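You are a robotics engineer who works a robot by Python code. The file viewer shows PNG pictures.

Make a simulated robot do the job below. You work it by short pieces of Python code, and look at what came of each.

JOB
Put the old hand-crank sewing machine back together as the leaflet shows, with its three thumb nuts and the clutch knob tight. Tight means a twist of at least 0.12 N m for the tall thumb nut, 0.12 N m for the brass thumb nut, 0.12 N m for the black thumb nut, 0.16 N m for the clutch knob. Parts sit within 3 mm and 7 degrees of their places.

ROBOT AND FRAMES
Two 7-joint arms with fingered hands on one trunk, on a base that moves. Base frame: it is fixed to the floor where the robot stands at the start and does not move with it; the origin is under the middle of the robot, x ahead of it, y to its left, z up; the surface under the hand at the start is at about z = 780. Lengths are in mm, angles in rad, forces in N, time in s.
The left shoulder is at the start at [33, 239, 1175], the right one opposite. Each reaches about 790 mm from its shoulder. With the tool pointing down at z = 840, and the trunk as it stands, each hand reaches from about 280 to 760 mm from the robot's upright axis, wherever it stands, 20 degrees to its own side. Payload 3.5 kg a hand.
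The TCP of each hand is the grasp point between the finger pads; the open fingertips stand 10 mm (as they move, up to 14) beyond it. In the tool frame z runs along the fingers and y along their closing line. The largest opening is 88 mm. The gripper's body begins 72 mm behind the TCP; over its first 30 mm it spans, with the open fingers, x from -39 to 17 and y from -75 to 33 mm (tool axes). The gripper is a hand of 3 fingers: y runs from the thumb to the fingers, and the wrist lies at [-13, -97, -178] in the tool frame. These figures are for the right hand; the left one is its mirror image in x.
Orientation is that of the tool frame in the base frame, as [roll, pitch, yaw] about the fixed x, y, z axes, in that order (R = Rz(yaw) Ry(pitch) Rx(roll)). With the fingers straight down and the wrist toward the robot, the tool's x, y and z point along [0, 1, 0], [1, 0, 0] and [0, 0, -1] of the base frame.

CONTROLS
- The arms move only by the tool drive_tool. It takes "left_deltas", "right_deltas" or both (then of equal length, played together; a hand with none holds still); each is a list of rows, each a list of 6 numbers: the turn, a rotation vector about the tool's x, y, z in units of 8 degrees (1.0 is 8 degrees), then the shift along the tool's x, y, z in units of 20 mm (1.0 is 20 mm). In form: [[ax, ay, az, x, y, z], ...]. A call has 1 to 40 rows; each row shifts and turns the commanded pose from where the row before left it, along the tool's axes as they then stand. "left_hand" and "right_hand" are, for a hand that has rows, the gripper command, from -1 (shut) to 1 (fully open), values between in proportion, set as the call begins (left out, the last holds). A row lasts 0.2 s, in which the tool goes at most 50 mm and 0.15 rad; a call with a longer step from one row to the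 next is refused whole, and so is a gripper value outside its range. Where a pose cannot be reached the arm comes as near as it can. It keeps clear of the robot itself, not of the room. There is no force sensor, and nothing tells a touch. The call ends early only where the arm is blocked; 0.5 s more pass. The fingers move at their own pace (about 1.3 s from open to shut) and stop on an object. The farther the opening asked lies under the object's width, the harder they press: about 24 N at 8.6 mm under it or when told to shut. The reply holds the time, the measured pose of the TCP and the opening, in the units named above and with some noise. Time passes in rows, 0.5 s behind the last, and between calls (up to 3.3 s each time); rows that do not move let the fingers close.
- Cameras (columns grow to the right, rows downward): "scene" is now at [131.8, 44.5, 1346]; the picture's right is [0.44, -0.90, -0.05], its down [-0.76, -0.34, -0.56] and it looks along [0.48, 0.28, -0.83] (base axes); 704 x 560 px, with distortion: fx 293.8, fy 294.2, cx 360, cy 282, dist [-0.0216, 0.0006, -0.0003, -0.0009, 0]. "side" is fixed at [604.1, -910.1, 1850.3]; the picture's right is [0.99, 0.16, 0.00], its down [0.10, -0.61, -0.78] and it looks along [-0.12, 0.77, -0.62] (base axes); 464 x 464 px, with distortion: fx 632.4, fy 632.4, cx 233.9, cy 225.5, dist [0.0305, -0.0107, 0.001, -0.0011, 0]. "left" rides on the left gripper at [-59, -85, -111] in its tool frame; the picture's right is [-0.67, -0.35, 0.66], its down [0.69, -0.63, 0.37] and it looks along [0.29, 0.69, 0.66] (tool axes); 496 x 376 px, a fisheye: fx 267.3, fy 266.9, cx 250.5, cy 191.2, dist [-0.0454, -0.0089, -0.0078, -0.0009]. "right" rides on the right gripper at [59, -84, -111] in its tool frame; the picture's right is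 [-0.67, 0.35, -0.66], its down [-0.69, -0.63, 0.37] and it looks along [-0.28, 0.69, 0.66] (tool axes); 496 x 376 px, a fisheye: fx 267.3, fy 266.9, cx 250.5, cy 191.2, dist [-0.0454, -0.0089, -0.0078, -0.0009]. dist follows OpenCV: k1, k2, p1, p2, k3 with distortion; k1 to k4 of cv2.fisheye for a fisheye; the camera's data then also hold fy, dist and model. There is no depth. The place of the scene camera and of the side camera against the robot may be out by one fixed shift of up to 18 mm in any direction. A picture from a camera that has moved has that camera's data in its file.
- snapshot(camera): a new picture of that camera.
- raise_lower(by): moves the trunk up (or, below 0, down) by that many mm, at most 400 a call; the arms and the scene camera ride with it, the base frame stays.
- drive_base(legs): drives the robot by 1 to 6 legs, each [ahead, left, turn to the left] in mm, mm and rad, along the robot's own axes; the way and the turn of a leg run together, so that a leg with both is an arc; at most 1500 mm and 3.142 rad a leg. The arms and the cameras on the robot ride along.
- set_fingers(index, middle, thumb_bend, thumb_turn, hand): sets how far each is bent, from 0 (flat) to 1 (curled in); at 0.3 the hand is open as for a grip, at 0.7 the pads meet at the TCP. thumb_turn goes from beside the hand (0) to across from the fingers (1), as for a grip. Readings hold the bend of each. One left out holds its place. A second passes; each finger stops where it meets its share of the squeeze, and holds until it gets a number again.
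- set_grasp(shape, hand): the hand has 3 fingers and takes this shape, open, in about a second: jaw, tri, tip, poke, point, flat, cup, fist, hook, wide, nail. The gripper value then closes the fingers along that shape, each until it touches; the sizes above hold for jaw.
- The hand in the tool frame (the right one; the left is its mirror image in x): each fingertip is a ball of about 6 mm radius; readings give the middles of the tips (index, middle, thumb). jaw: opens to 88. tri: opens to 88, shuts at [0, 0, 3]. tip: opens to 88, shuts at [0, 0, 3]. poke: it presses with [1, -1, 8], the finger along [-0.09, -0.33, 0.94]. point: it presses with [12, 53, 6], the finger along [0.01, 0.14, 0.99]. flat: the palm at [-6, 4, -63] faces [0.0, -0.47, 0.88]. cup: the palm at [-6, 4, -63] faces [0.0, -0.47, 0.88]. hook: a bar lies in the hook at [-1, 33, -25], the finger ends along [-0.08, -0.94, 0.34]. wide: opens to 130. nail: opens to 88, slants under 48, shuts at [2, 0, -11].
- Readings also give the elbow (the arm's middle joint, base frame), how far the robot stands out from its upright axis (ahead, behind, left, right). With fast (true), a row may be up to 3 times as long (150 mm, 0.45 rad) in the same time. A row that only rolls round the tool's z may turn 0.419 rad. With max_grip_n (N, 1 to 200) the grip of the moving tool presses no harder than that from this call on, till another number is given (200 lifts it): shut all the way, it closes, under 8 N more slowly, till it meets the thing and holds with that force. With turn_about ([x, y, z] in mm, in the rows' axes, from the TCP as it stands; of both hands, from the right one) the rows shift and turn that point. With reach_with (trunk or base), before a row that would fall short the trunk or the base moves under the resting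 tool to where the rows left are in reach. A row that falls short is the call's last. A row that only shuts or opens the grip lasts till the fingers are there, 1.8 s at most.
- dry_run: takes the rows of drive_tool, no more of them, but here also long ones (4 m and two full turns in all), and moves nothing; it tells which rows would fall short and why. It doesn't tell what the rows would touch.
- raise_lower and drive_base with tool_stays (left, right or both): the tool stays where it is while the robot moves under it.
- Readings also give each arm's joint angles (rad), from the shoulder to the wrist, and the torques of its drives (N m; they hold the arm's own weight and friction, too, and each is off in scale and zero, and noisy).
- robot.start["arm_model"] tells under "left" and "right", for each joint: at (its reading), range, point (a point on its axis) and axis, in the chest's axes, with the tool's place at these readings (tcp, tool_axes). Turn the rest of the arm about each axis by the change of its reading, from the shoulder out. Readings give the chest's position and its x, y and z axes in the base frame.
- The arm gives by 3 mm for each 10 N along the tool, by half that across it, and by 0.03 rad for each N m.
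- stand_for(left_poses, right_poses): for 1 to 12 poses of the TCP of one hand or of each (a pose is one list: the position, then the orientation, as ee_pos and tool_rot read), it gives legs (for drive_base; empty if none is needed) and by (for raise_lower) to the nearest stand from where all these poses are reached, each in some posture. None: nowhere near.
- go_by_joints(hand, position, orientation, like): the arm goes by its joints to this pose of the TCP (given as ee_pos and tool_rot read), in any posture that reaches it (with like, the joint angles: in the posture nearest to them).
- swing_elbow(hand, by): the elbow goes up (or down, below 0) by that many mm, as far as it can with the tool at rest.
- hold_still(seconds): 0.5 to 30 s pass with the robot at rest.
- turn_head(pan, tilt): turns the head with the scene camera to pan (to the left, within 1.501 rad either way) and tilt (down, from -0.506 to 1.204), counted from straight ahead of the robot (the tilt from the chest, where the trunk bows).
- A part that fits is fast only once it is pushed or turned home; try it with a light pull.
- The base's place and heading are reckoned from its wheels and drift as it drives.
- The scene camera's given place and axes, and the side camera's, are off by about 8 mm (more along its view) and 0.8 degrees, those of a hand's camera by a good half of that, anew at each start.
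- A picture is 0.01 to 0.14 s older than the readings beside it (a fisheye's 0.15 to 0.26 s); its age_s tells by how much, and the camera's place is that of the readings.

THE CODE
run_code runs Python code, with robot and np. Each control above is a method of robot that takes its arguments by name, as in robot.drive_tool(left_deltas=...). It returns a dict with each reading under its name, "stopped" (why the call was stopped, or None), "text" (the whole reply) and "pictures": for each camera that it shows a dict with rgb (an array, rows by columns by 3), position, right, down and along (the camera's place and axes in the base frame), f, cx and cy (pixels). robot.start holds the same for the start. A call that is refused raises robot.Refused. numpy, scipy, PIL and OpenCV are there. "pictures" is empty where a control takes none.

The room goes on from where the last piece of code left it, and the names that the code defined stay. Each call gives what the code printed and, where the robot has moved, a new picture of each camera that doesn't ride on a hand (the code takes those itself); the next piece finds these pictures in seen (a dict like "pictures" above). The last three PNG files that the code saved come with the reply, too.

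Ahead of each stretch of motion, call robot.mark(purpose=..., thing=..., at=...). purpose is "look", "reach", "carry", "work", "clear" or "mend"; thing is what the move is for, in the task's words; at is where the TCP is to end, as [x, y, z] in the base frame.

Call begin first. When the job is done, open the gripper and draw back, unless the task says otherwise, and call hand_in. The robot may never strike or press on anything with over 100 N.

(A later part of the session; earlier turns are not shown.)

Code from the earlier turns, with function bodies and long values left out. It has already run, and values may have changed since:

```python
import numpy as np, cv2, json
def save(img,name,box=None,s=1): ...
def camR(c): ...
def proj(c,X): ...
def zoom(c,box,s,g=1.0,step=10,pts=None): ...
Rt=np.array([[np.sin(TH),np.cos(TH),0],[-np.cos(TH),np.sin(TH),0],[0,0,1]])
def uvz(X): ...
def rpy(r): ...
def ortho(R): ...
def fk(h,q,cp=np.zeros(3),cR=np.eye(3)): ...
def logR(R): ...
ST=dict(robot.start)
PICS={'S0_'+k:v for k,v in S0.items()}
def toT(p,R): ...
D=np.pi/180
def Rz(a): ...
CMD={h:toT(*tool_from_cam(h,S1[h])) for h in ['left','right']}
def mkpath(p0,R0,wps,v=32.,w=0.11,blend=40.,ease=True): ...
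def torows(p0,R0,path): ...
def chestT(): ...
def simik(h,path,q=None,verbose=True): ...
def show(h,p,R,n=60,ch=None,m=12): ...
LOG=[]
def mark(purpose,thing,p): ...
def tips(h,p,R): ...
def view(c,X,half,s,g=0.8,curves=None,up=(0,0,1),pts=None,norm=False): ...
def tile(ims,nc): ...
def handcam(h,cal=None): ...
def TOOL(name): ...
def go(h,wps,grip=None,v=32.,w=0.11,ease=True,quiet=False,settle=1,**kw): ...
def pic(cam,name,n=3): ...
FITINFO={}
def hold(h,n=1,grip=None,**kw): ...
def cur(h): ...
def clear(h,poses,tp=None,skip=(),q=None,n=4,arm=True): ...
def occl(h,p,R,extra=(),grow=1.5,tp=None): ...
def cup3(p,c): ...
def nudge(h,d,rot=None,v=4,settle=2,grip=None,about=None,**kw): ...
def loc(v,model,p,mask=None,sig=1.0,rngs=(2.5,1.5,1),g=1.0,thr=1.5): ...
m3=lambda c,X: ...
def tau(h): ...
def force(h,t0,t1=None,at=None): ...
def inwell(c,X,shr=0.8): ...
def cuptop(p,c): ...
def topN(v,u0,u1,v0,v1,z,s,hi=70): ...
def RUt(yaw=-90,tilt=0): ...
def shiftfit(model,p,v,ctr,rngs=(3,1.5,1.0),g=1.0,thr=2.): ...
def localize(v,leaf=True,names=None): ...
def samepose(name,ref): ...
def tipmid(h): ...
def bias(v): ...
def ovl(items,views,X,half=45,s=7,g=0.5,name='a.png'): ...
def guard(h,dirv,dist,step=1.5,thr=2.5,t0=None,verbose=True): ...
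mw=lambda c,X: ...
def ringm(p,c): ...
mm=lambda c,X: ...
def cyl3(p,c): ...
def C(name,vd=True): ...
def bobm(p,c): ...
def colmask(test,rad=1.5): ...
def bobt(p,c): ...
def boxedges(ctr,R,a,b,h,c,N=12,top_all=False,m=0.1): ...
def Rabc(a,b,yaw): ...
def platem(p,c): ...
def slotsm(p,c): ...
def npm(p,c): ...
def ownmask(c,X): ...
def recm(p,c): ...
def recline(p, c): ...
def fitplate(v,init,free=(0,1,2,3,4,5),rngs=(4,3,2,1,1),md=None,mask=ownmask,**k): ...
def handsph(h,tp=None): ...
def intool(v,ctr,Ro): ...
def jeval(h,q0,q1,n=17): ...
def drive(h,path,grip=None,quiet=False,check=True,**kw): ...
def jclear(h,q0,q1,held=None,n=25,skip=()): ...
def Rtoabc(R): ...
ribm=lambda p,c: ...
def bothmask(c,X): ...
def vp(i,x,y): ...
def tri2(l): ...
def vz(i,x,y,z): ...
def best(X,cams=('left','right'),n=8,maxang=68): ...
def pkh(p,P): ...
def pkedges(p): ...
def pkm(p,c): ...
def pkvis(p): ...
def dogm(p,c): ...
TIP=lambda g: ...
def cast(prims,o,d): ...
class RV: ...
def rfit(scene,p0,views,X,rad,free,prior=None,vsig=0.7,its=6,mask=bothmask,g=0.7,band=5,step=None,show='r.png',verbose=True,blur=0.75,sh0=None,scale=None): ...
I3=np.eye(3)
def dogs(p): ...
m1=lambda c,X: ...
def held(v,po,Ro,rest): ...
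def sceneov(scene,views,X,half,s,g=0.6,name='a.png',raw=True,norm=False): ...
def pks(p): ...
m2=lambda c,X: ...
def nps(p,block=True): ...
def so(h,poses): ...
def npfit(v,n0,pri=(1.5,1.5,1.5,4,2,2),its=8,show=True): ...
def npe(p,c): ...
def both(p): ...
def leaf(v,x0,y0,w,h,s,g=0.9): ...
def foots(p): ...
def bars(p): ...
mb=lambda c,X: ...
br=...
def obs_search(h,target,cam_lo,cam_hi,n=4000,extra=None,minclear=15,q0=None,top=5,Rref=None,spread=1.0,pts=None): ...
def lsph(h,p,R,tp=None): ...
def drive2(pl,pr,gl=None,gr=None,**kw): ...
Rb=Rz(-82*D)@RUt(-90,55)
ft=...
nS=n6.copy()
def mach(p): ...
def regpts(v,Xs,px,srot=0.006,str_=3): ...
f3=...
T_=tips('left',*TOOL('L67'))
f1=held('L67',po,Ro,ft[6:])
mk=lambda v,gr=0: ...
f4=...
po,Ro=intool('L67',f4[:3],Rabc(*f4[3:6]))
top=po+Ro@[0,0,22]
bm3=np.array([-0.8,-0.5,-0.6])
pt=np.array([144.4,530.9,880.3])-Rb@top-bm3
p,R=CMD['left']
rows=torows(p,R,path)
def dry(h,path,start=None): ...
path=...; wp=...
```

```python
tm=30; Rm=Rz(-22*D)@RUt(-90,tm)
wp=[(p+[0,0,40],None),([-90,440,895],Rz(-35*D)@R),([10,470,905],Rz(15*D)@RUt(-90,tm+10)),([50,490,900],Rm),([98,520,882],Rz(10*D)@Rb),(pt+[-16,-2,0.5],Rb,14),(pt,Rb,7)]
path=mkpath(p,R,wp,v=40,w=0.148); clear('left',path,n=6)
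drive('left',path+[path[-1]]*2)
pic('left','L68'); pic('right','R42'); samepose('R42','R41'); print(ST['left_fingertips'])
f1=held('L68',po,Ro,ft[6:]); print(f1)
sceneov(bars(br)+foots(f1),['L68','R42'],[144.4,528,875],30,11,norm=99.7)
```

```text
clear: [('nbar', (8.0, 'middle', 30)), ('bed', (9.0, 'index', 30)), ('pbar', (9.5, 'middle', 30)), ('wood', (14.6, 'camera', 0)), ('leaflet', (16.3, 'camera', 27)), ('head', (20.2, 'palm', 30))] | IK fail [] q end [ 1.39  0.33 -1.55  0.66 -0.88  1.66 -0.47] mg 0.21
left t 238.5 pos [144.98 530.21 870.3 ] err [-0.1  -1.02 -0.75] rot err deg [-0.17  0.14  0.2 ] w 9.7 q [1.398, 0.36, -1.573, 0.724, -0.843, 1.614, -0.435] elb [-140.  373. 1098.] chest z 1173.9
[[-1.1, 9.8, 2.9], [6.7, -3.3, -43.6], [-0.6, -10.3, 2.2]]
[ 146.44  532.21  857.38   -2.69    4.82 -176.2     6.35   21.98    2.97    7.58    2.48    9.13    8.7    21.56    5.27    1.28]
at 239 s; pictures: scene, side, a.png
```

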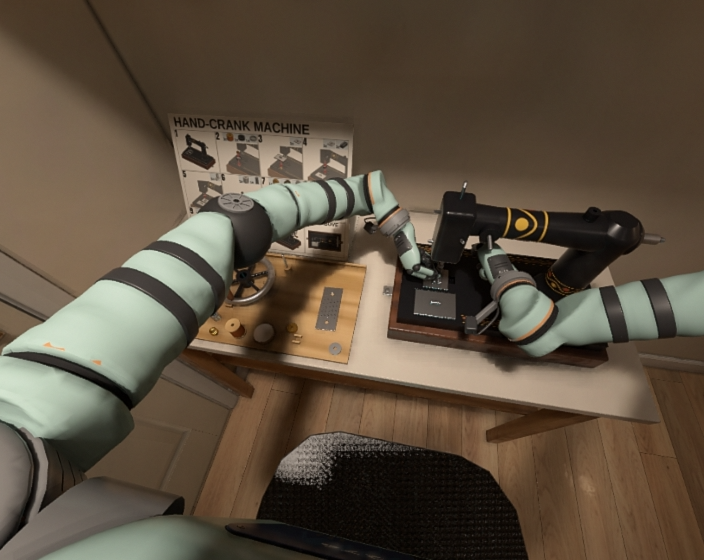

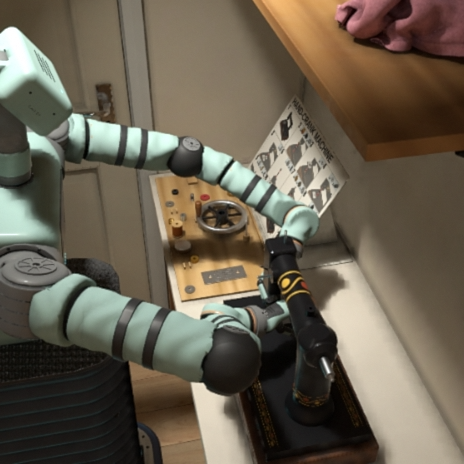

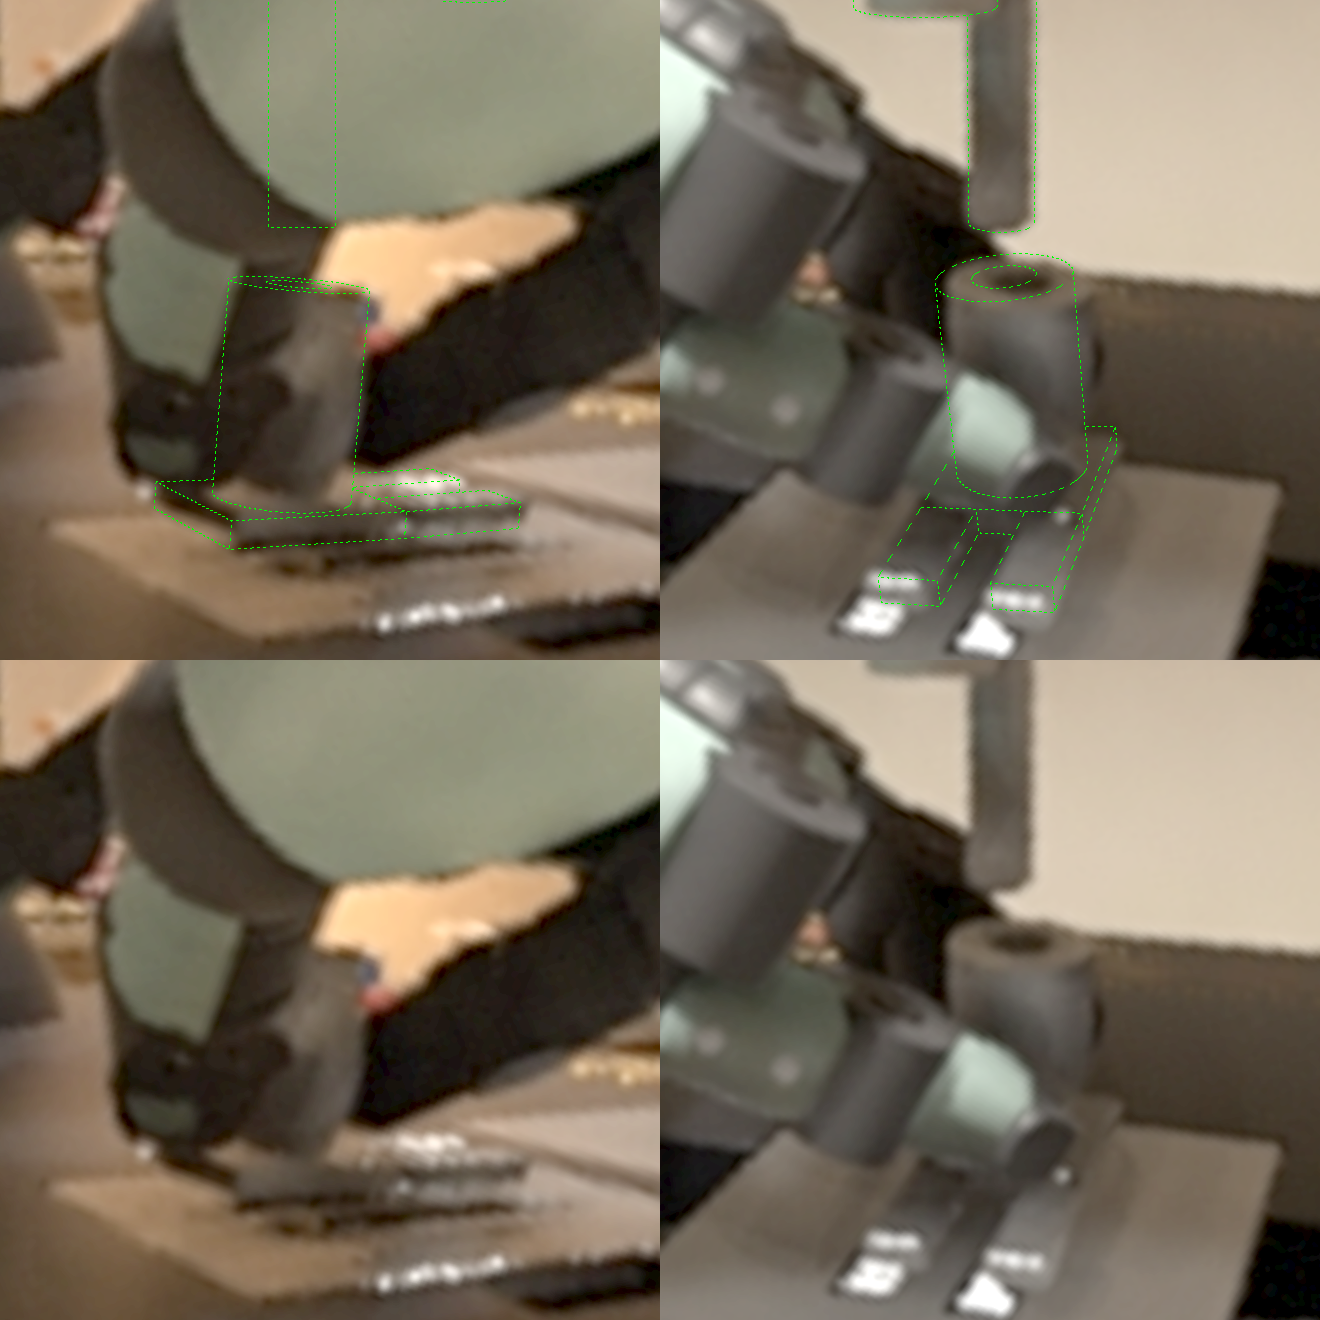

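```python
br[3]=2.65; br[7]=3.2; br[8]=5.0
def bed_(): return [('p',np.array([0,0,854.4]),I3,None,'bed')]
def fm(p):
    return bars(br)+[('b',nS[:3]-[0,0,1],Rz(.5*D),(25,25,1.05),'np')]+[('b',nS[:3]+[s*5.1,0,0.3],Rz(.5*D),(2.5,14.4,0.3),'ign') for s in(1,-1)]+foots(np.r_[p[:6],ft[6:]])
def lm(gr=0):
    def m(c,X):
        s=c['st']; p,R=toT(np.array(s['left_ee_pos']),rpy(s['left_tool_rot']))
        if c['cam']=='left': hc=handcam('left'); R=ortho(camR(c))@ortho(camR(hc)).T; p=c['position']-R@hc['position']
        o=occl('left',p,R,tp=s['left_fingertips'],grow=gr)(c,X)
        return o*(ownmask(c,X) if c['cam']=='right' else 1)
    return m
g0=f1[:6].copy(); g0[4]=3; g0[0]+=0.3
g1=rfit(fm,g0,['L68','R42'],[144.4,526,870],34,range(6),prior=[1.5,1.5,1.5,4,5,4],vsig=[1.2,.3],blur=0.6,g=0.65,mask=lm(0.5),its=9,band=3.5,step=[.35]*3+[1.2]*3,scale=10)
Rf=Rabc(*g1[3:6]); print('top',g1[:3]+Rf@[0,0,22],'axis',Rf[:,2],'bar',br[:3])
```

```text
rfit [ 147.34  530.4   857.9    -3.72    0.25 -178.35] 
  sd [0.11 0.12 0.05 0.21 0.3  0.3 ] last step 0.17 sig [np.float64(10.1), np.float64(10.6)] sh [[0.4, -0.7, 0.4], [-0.3, 1.1, -0.1]]
top [147.29 528.97 879.85] axis [-0.   -0.06  1.  ] bar [144.46 530.88 884.4 ]
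at 239 s; pictures: r.png
```

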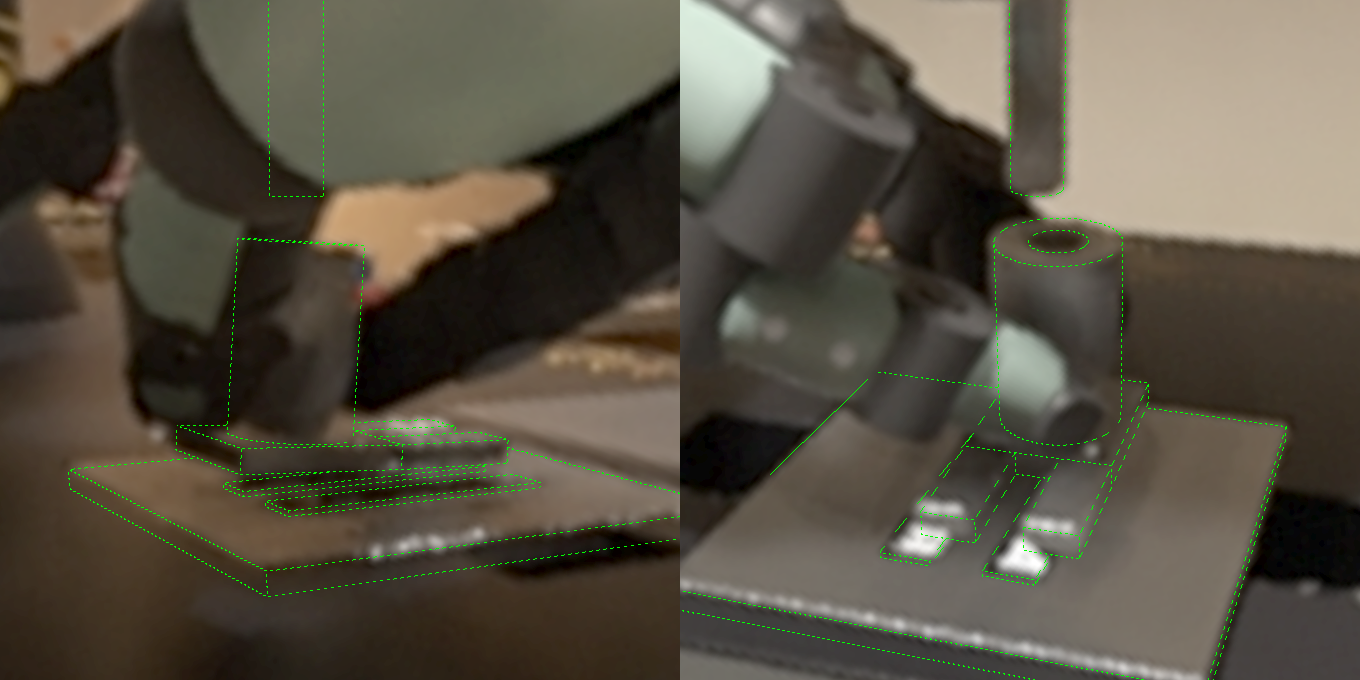

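```python
tp_=g1[:3]+Rf@[0,0,22]
mark('work','presser foot',CMD['left'][0]+[-2.8,1.5,14])
nudge('left',[-2.8,1.8,3.3],rot=[-3.5,0,-0.8],about=tp_-bm3,v=2.0,settle=2)
pic('left','L69'); pic('right','R43'); samepose('R43','R41'); print(ST['left_fingertips'])
g0=np.array([144.5,530.8,861.2,0,0.25,-179.2])
g2=rfit(fm,g0,['L69','R43'],[144.4,526,870],34,range(6),prior=[1.5,1.5,1.5,3,3,3],vsig=[1.2,.4],blur=0.6,g=0.65,mask=lm(0.5),its=8,band=3.5,step=[.35]*3+[1.2]*3,scale=10,sh0=[[0,0,0],[-.2,.7,0]])
Rf=Rabc(*g2[3:6]); print('top',g2[:3]+Rf@[0,0,22],'axis',Rf[:,2],'bar',br[:3])
save(tile([view(v,[144.4,531,883],12,26,0.6,norm=99.7) for v in ('L69','R43')],2),'a.png')
```

```text
left t 239.6 pos [143.15 533.03 873.1 ] err [ 0.85  0.54 -1.16] rot err deg [ 0.1   0.1  -0.06] w 9.7 q [1.405, 0.279, -1.6, 0.546, -0.869, 1.798, -0.524] elb [-116.  376. 1093.] chest z 1173.9
[[-1.1, 9.8, 2.9], [6.7, -3.3, -43.6], [-0.6, -10.3, 2.2]]
rfit [ 144.87  530.41  860.64    3.86   -0.56 -178.33] 
  sd [0.12 0.14 0.05 0.25 0.34 0.34] last step 0.29 sig [np.float64(9.7), np.float64(9.6)] sh [[0.0, -1.1, 0.8], [-0.3, 1.2, -0.2]]
top [145.04 531.89 882.59] axis [0.01 0.07 1.  ] bar [144.46 530.88 884.4 ]
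at 240 s; pictures: scene, side, r.png, a.png
```

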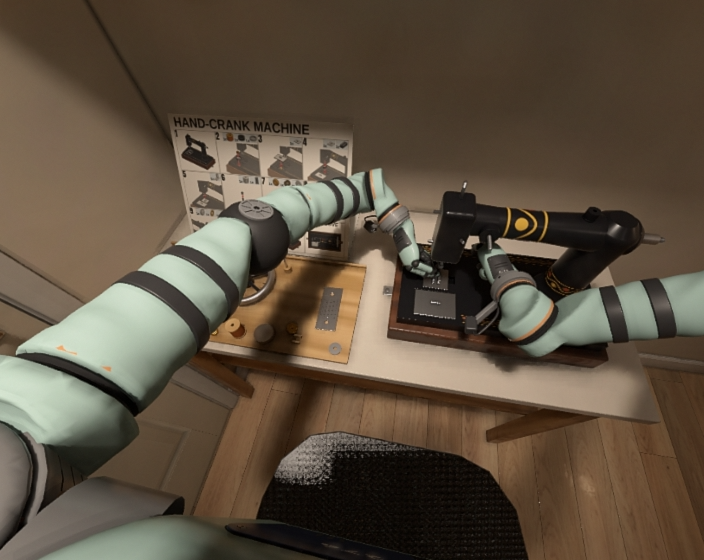

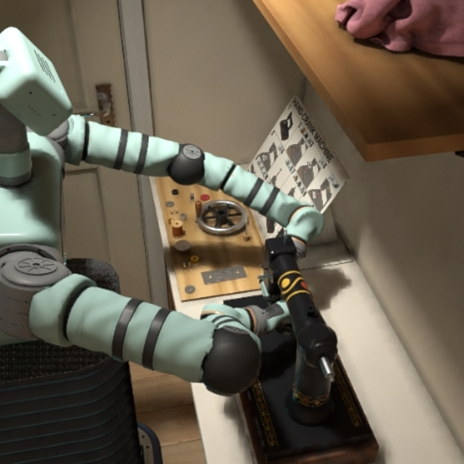

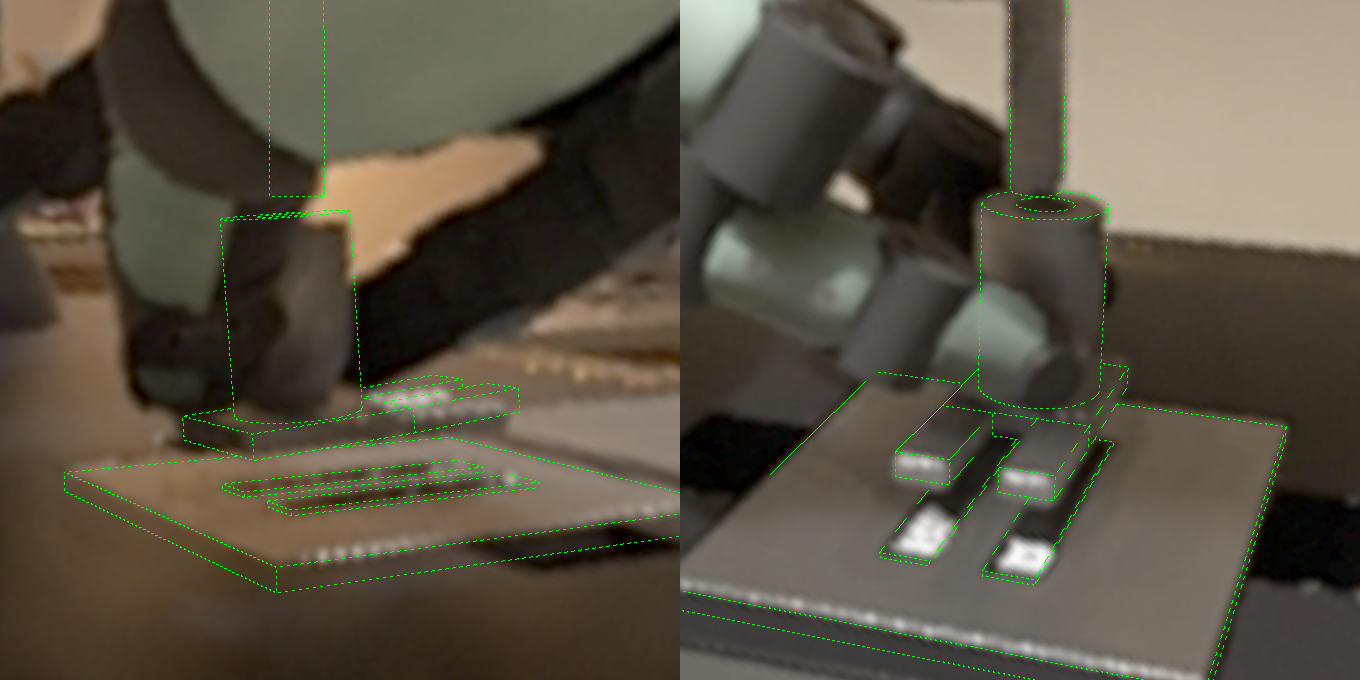

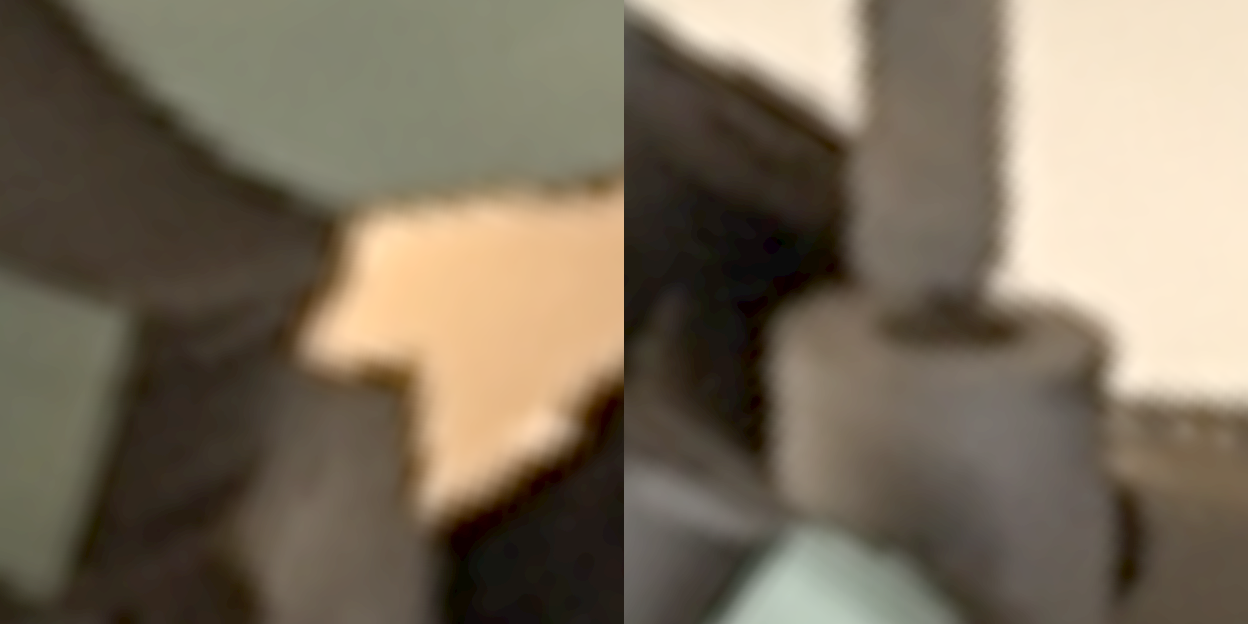

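```python
hc=handcam('left'); px0=proj(hc,np.array([[0,0,3.]]))[0]; print(px0)
bx=(int(px0[0])-35,int(px0[1])-48,int(px0[0])+40,int(px0[1])+42)
save(tile([zoom(PICS[v],bx,7,0.6,step=10) for v in ('L67','L68','L69')],3),'a.png')
save(tile([view(v,[146,525,868],(18,20),20,0.7,norm=99.7) for v in ('R42','R43')],2),'b.png')
```

```text
[259.34 239.91]
at 240 s; pictures: a.png, b.png
```

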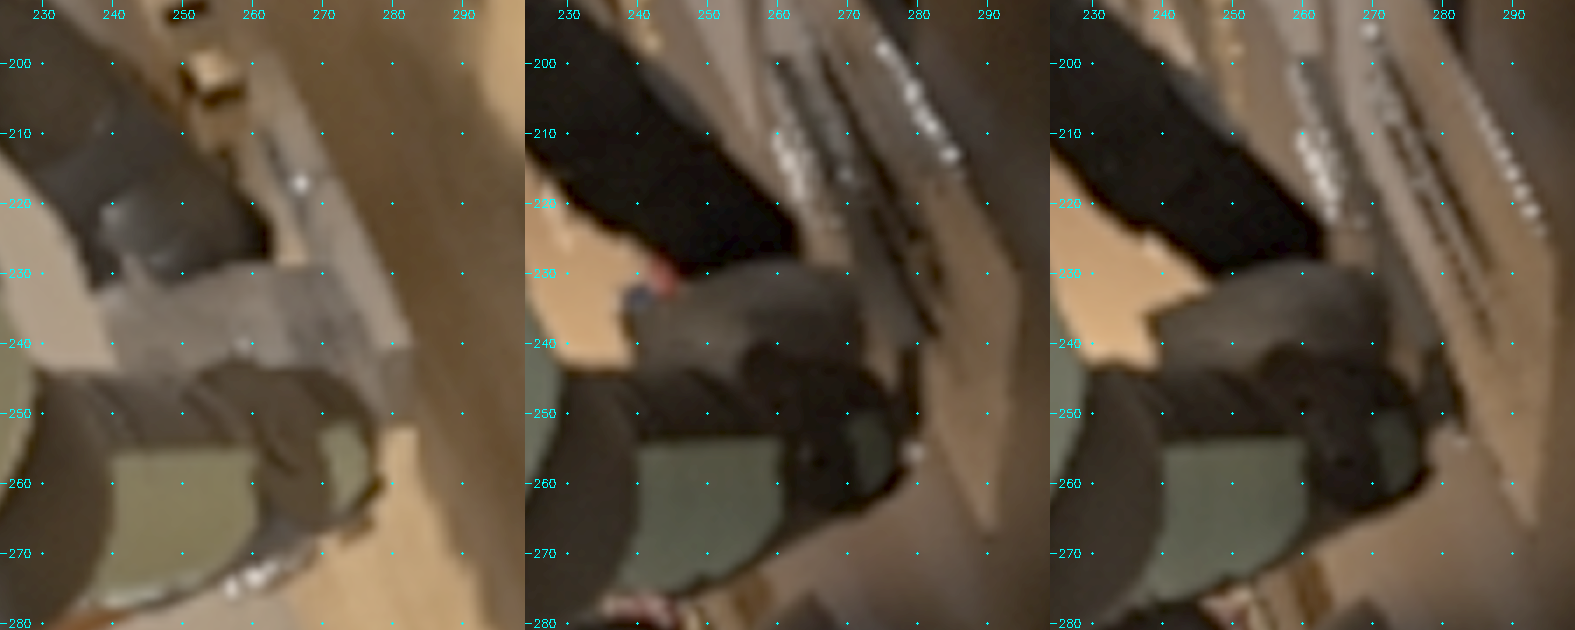

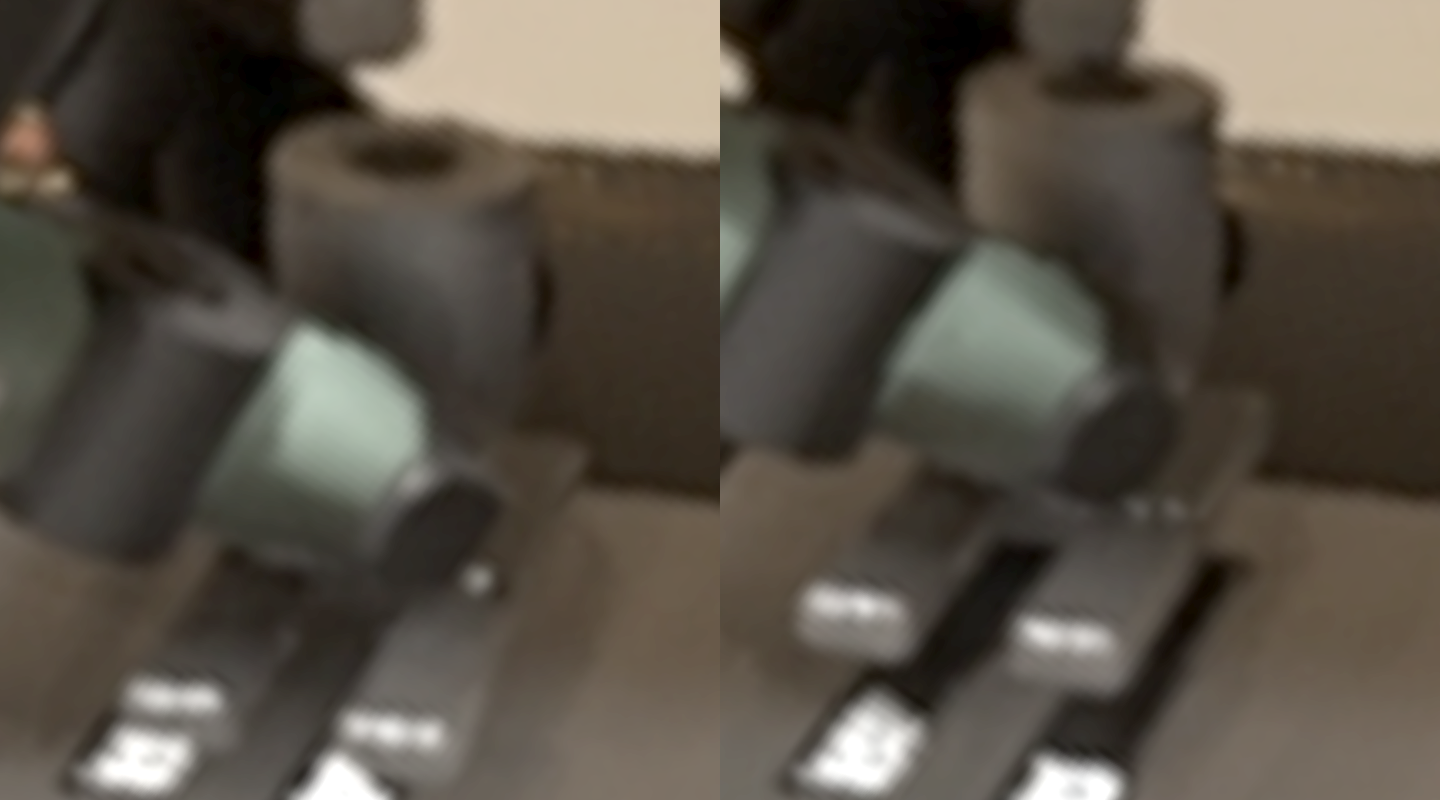

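```python
for v in ('L68','L69'):
    im=PICS[v]['rgb'].astype(float)[...,0]; o=[]
    for x in range(228,240):
        col=im[238:250,x]; hi=col[:3].mean(); lo=col[-3:].mean(); o.append(238-0.5+np.clip((col-lo)/(hi-lo),0,1).sum())
    print(v,np.round(o,2))
c=C('L69'); c['position']=c['position']+FITINFO['sh'][0]
print('bar end front edge px',proj(c,np.array([br[:3]+[-1.05,-2.4,0],br[:3]+[-1.05,-2.4,4]])))
bx=(224,226,250,252)
save(tile([zoom(PICS[v],bx,26,0.7,step=5) for v in ('L68','L69')],2),'a.png')
# joint fit of both instants, same pose in the hand
dR=TOOL('L69')[1]@TOOL('L68')[1].T; print(logR(dR)/D)
g0=np.array([144.8,530.6,860.0,1.0,0,-178.8])
g3=rfit(fm,g0,['L69','R43'],[144.4,526,870],34,range(6),prior=[1.5,1.5,1.5,2,2,2],vsig=[1.2,.4],blur=0.6,g=0.65,mask=lm(-0.5),its=10,band=2.5,step=[.35]*3+[1.2]*3,scale=12,sh0=[[0,-.6,.2],[-.3,1.1,-.1]])
Rf=Rabc(*g3[3:6]); print('top',g3[:3]+Rf@[0,0,22],'axis',Rf[:,2],'bar',br[:3])
```

```text
L68 [241.37 242.27 242.63 242.75 242.9  243.05 243.06 242.94 242.93 243.1  243.48 243.47]
L69 [241.45 242.33 242.59 242.48 242.33 242.22 242.25 242.45 242.76 243.13 243.46 243.36]
bar end front edge px [[234.09 241.09]
 [227.43 243.27]]
[-3.21 -0.04 -0.96]
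rfit [ 144.5   531.96  860.4     0.73   -1.56 -178.69] 
  sd [0.11 0.11 0.05 0.19 0.28 0.36] last step 0.15 sig [np.float64(10.0), np.float64(10.8)] sh [[-1.1, -0.3, 1.0], [-0.2, 1.0, -0.1]]
top [145.09 532.25 882.39] axis [0.03 0.01 1.  ] bar [144.46 530.88 884.4 ]
at 240 s; pictures: a.png, r.png
```

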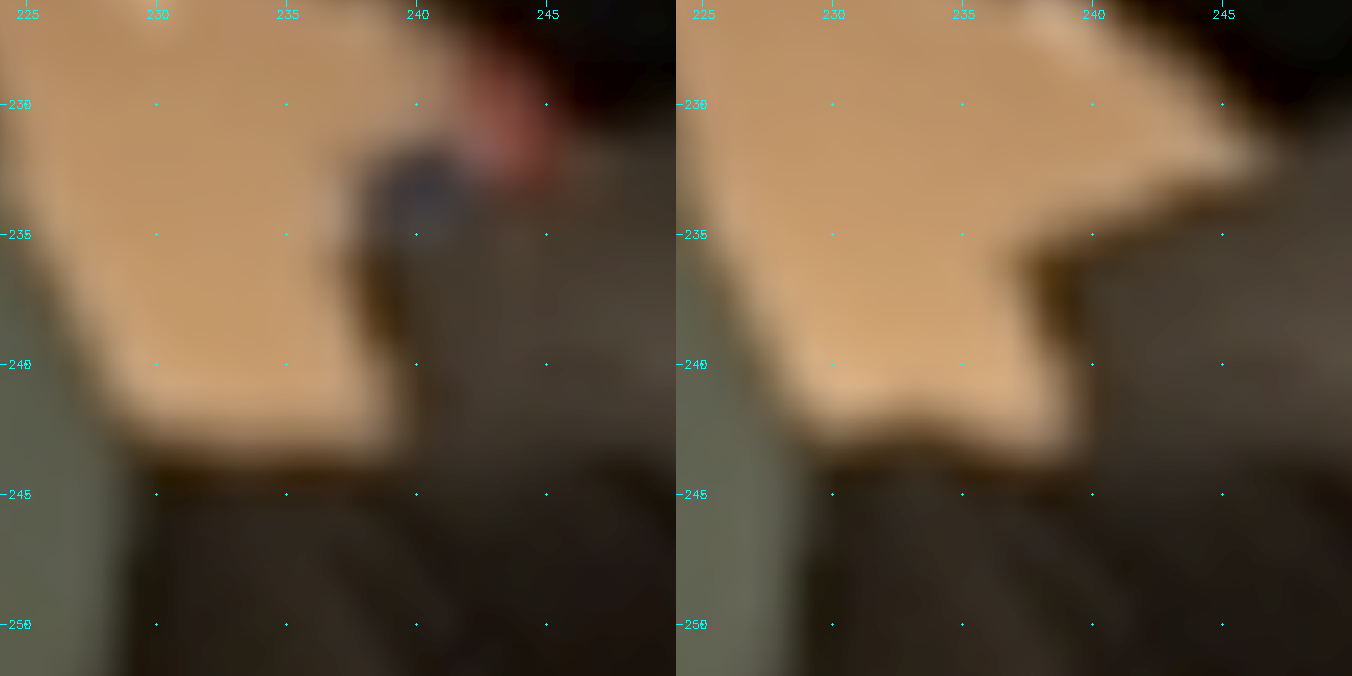

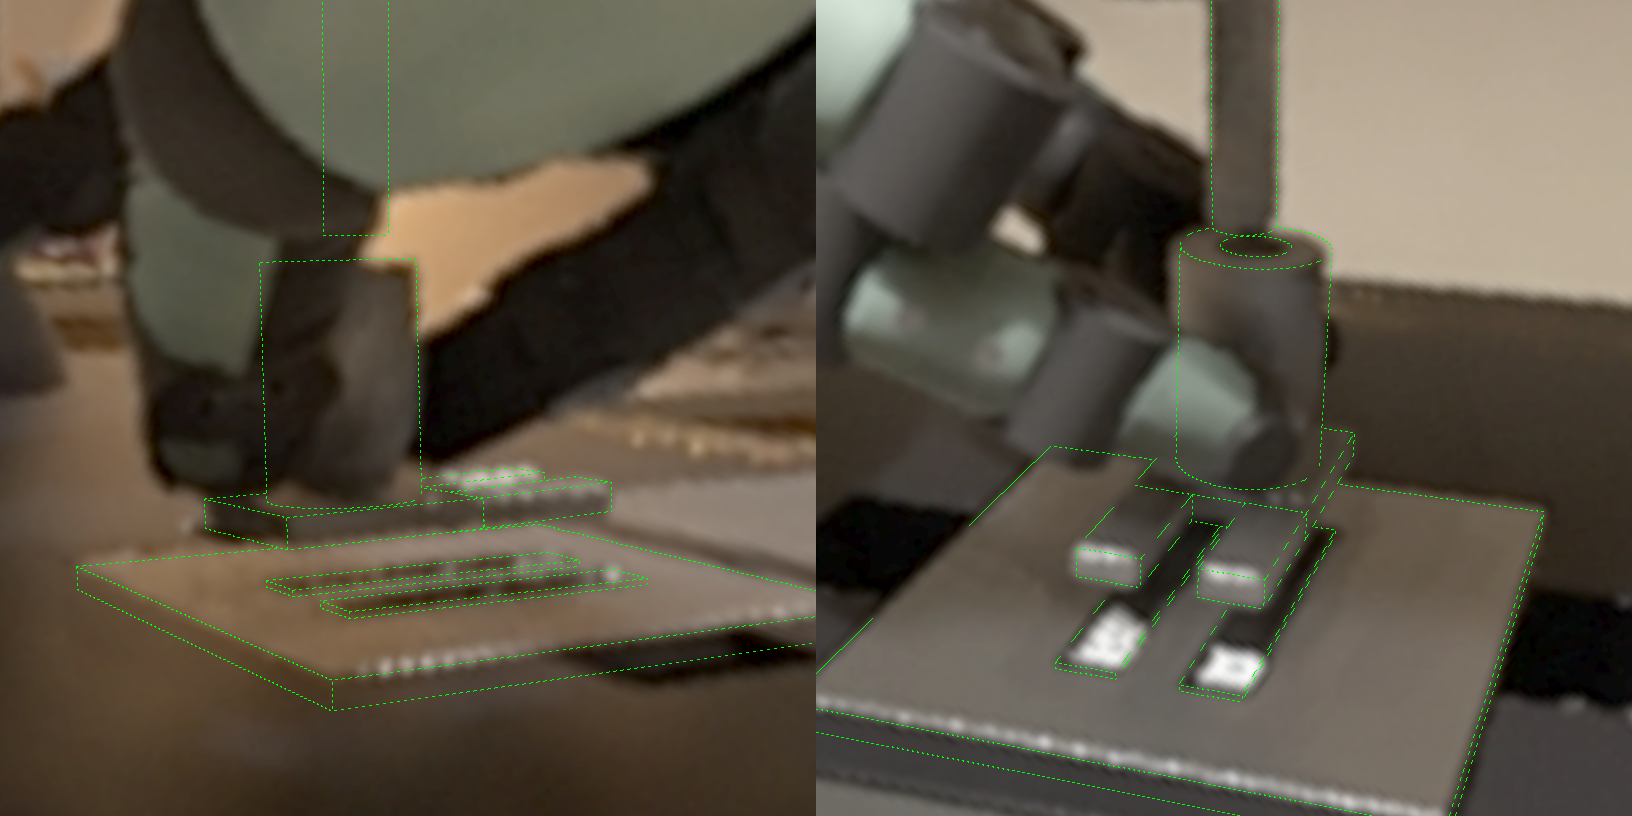

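```python
t0=tau('left')
nudge('left',[-0.5,-0.9,1.7],v=1.0,settle=2); print(force('left',t0))
pic('left','L70'); pic('right','R44'); samepose('R44','R41'); print(ST['left_fingertips'])
im=PICS['L70']['rgb'].astype(float)[...,0]; print(np.round([238-0.5+np.clip((im[238:250,x]-im[247:250,x].mean())/(im[237:239,x].mean()-im[247:250,x].mean()),0,1).sum() for x in range(228,240)],2))
save(tile([zoom(PICS['L70'],bx,24,0.7,step=5),view('R44',[144.4,531,883],12,26,0.6,norm=99.7)],2),'a.png')
```

```text
left t 240.5 pos [141.55 530.75 873.3 ] err [-0.25 -0.84 -2.66] rot err deg [ 0.03 -0.04 -0.08] w 9.7 q [1.405, 0.304, -1.595, 0.592, -0.862, 1.77, -0.504] elb [-123.  376. 1095.] chest z 1173.9
[ 0.62  0.16 -0.45]
[[-1.1, 9.8, 2.9], [6.7, -3.3, -43.6], [-0.6, -10.3, 2.2]]
[240.74 242.27 242.74 242.83 242.99 243.16 243.12 243.04 243.16 243.52 244.1  244.48]
at 241 s; pictures: scene, side, a.png
```

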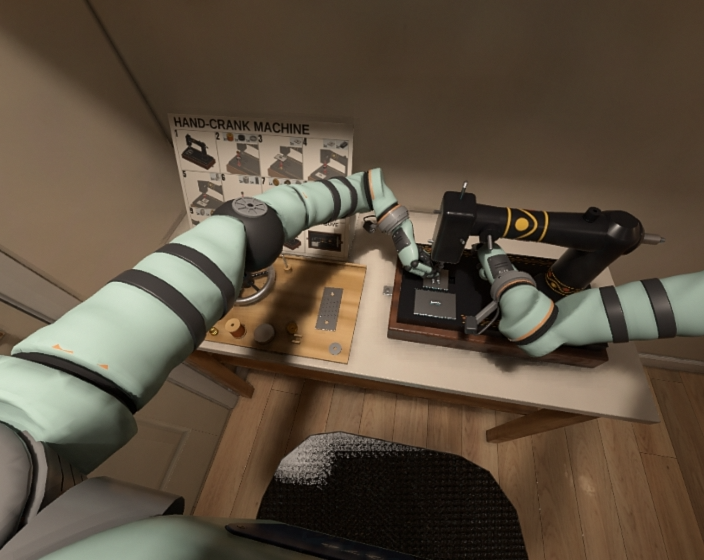

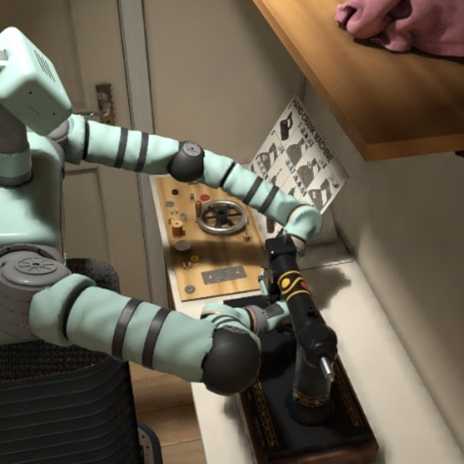

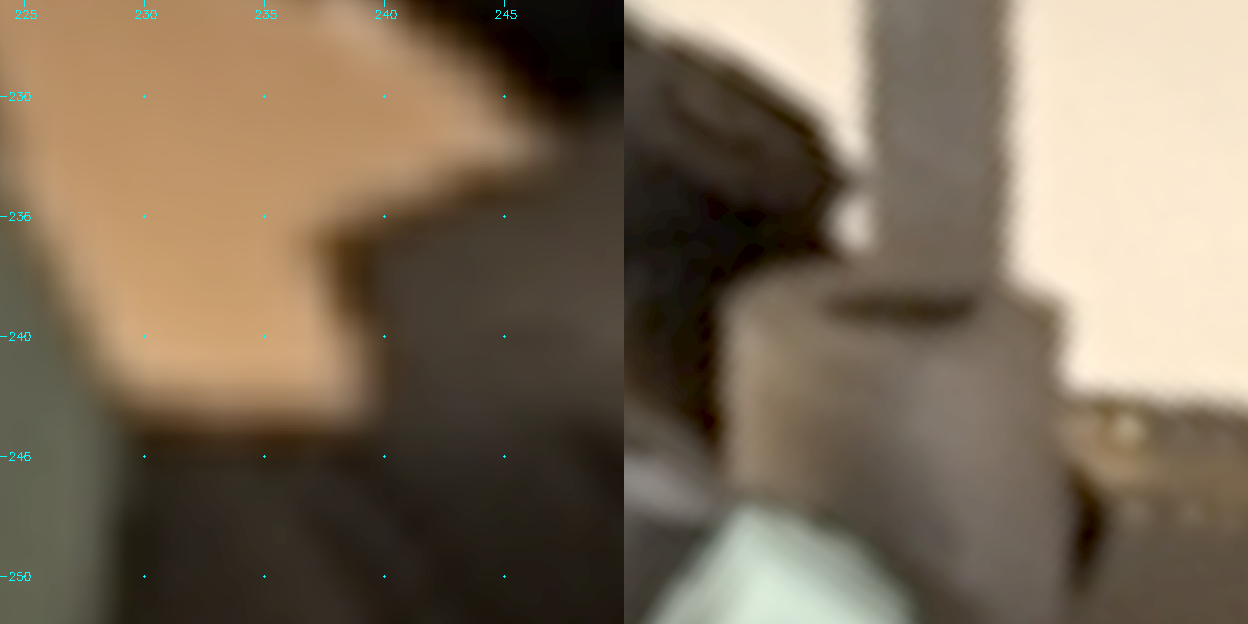

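```python
def ishift(va,vb,X,half=10,s=6,g=0.7,size=None,mask=None):
    """apparent shift (mm, right/down in a virtual upright view at X) of the content from picture va to vb, both taken with va's pose"""
    ca=C(va); cb=dict(ca); cb['rgb']=PICS[vb]['rgb']
    A=view(ca,X,half,s,g).astype(np.float32).mean(2); hx,hy=(half,half) if np.isscalar(half) else half
    B=view(cb,X,(hx+5,hy+5),s,g).astype(np.float32).mean(2); r=cv2.matchTemplate(B,A,cv2.TM_CCOEFF_NORMED); y,x=np.unravel_index(r.argmax(),r.shape)
    f=lambda a,b,c:0.5*(a-c)/(a-2*b+c)
    if 0<x<r.shape[1]-1 and 0<y<r.shape[0]-1: x,y=x+f(*r[y,x-1:x+2]),y+f(*r[y-1:y+2,x])
    return np.array([x/s-5,y/s-5]),round(float(r.max()),3)
print('L plate corner',ishift('L69','L70',[119.3,546.3,854.6],(9,5)), 'L rear corner',ishift('L69','L70',[169.3,546.3,854.6],(6,3)),'L slot',ishift('L69','L70',[119.3,516,854.6],(12,4)))
print('R clamp',ishift('R43','R44',[144.3,512.7,908],(9,8)),'R toes',ishift('R43','R44',[145,510,862],(10,4)),'R index',ishift('R43','R44',[138,516,872],(8,6)))
print('R42->43 clamp',ishift('R42','R43',[144.3,512.7,908],(9,8)))
print(bias('L68'),bias('L69'),bias('L70'))
```

```text
L plate corner (array([-2.49,  1.05]), 0.932) L rear corner (array([-2.98,  1.16]), 0.943) L slot (array([-2.1 ,  1.27]), 0.975)
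R clamp (array([0.02, 0.25]), 0.927) R toes (array([-1.88, -0.42]), 0.842) R index (array([-1.99, -0.7 ]), 0.936)
R42->43 clamp (array([-0.  , -0.59]), 0.907)
[-0.55 -0.37 -1.62] [ 1.61 -0.16 -2.85] [-0.67  0.16 -2.69]
at 241 s; pictures: none, as the robot has not moved
```

```python
nudge('left',[0.65,0.85,0.2],v=0.7,settle=2); print(force('left',t0))
pic('left','L71'); pic('right','R45'); samepose('R45','R41'); print(ST['left_fingertips'])
def prog(a,b,ra,rb):
    print('L',ishift(a,b,[119.3,546.3,854.6],(9,5)),ishift(a,b,[169.3,546.3,854.6],(6,3)),ishift(a,b,[119.3,516,854.6],(12,4)))
    print('R clamp',ishift(ra,rb,[144.3,512.7,908],(9,8)),'toes',ishift(ra,rb,[145,510,862],(10,4)),'index',ishift(ra,rb,[138,516,872],(8,6)))
prog('L69','L71','R43','R45')
save(tile([zoom(PICS['L71'],bx,24,0.7,step=5),view('R45',[144.4,531,883],12,26,0.6,norm=99.7)],2),'a.png')
```

```text
left t 241.6 pos [139.57 532.02 874.4 ] err [-2.88 -0.42 -1.76] rot err deg [ 0.03 -0.04 -0.08] w 9.7 q [1.407, 0.295, -1.597, 0.574, -0.866, 1.782, -0.51] elb [-123.  372. 1095.] chest z 1173.9
[ 0.08  0.16 -0.42]
[[-1.1, 9.8, 2.9], [6.7, -3.3, -43.6], [-0.6, -10.3, 2.2]]
L (array([-0.66,  1.64]), 0.936) (array([-0.3 ,  1.89]), 0.973) (array([0.26, 1.82]), 0.975)
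R clamp (array([ 0.02, -0.49]), 0.943) toes (array([-0.16, -1.71]), 0.829) index (array([-0.26, -1.78]), 0.925)
at 242 s; pictures: scene, side, a.png
```

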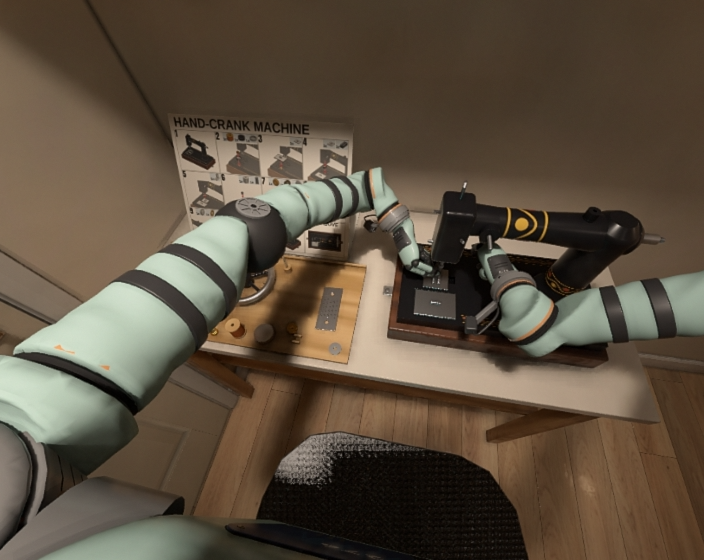

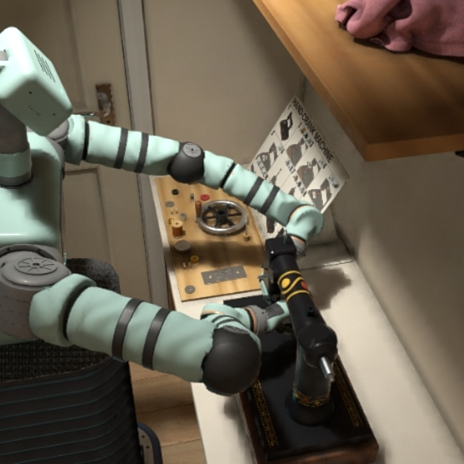

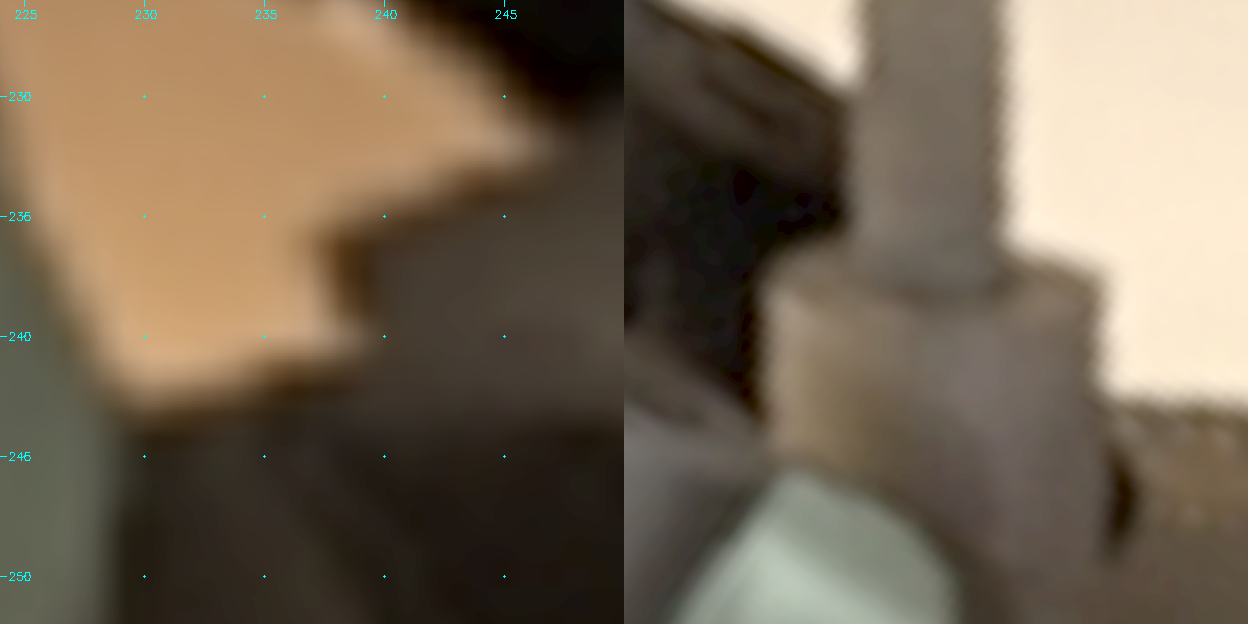

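```python
def fks(r,h='left'):
    cp=uvz(np.array(r['chest position'])); cR=Rt.T@np.array(r['chest axes']).T
    return fk(h,r[h+'_joint angles'],cp,cR)[0]
cp,cR=chestT()
for h,c,r in LOG[-5:]:
    print(r['clock'],'cmd',c[0],'fk-cmd',fks(r)-c[0],'fk fixed chest',fk('left',r['left_joint angles'],cp,cR)[0]-c[0],r['left_joint angles'],r['chest position'],r['chest axes'][0],r['robot x, y, heading'])
```

```text
231.2 cmd [-124.85  423.88  818.22] fk-cmd [-0.69 -2.88  3.14] fk fixed chest [-0.7  -2.56  2.23] [1.648, 0.382, -2.196, 1.696, 2.0, -2.182, 2.632] [60.4, -83.7, 1174.4] [0.9307, 0.3475, -0.1145] [56.1, -87.4, 0.354]
238.5 cmd [145.08 531.23 871.05] fk-cmd [ 0.2  -2.53  1.4 ] fk fixed chest [ 0.19 -2.55  1.36] [1.398, 0.36, -1.573, 0.724, -0.843, 1.614, -0.435] [61.0, -83.4, 1173.9] [0.9306, 0.3474, -0.1154] [56.1, -87.4, 0.354]
239.6 cmd [142.3  532.5  874.26] fk-cmd [ 1.33 -1.98  0.25] fk fixed chest [ 1.31 -1.97  0.27] [1.405, 0.279, -1.6, 0.546, -0.869, 1.798, -0.524] [61.0, -83.5, 1173.9] [0.9306, 0.3475, -0.1155] [56.1, -87.4, 0.354]
240.5 cmd [141.8  531.6  875.96] fk-cmd [ 0.05 -2.53  0.03] fk fixed chest [ 0.05 -2.53  0.05] [1.405, 0.304, -1.595, 0.592, -0.862, 1.77, -0.504] [61.0, -83.4, 1173.9] [0.9306, 0.3474, -0.1155] [56.1, -87.4, 0.354]
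241.6 cmd [142.45 532.45 876.16] fk-cmd [-0.19 -2.24  0.03] fk fixed chest [-0.2  -2.26  0.05] [1.407, 0.295, -1.597, 0.574, -0.866, 1.782, -0.51] [61.0, -83.4, 1173.9] [0.9306, 0.3474, -0.1155] [56.1, -87.4, 0.354]
at 242 s; pictures: none, as the robot has not moved
```

```python
nudge('left',[0.35,-0.35,1.6],v=0.6,settle=2); print(force('left',t0))
pic('left','L72'); pic('right','R46'); samepose('R46','R41'); print(ST['left_fingertips'])
prog('L71','L72','R45','R46')
save(tile([zoom(PICS['L72'],bx,24,0.7,step=5),view('R46',[144.4,531,883],12,26,0.6,norm=99.7)],2),'a.png')
```

```text
left t 242.7 pos [140.41 532.56 876.2 ] err [-2.39  0.47 -1.56] rot err deg [ 0.09 -0.02 -0.1 ] w 9.7 q [1.41, 0.293, -1.595, 0.571, -0.866, 1.785, -0.51] elb [-122.  376. 1095.] chest z 1173.9
[ 0.4  -0.31 -0.23]
[[-1.1, 9.8, 2.9], [6.7, -3.3, -43.6], [-0.6, -10.3, 2.2]]
L (array([-0.06,  1.46]), 0.965) (array([-0.67,  1.68]), 0.984) (array([-0.21,  1.52]), 0.969)
R clamp (array([ 0.14, -0.54]), 0.949) toes (array([ 0.09, -0.84]), 0.901) index (array([-0.31, -0.92]), 0.896)
at 243 s; pictures: scene, side, a.png
```

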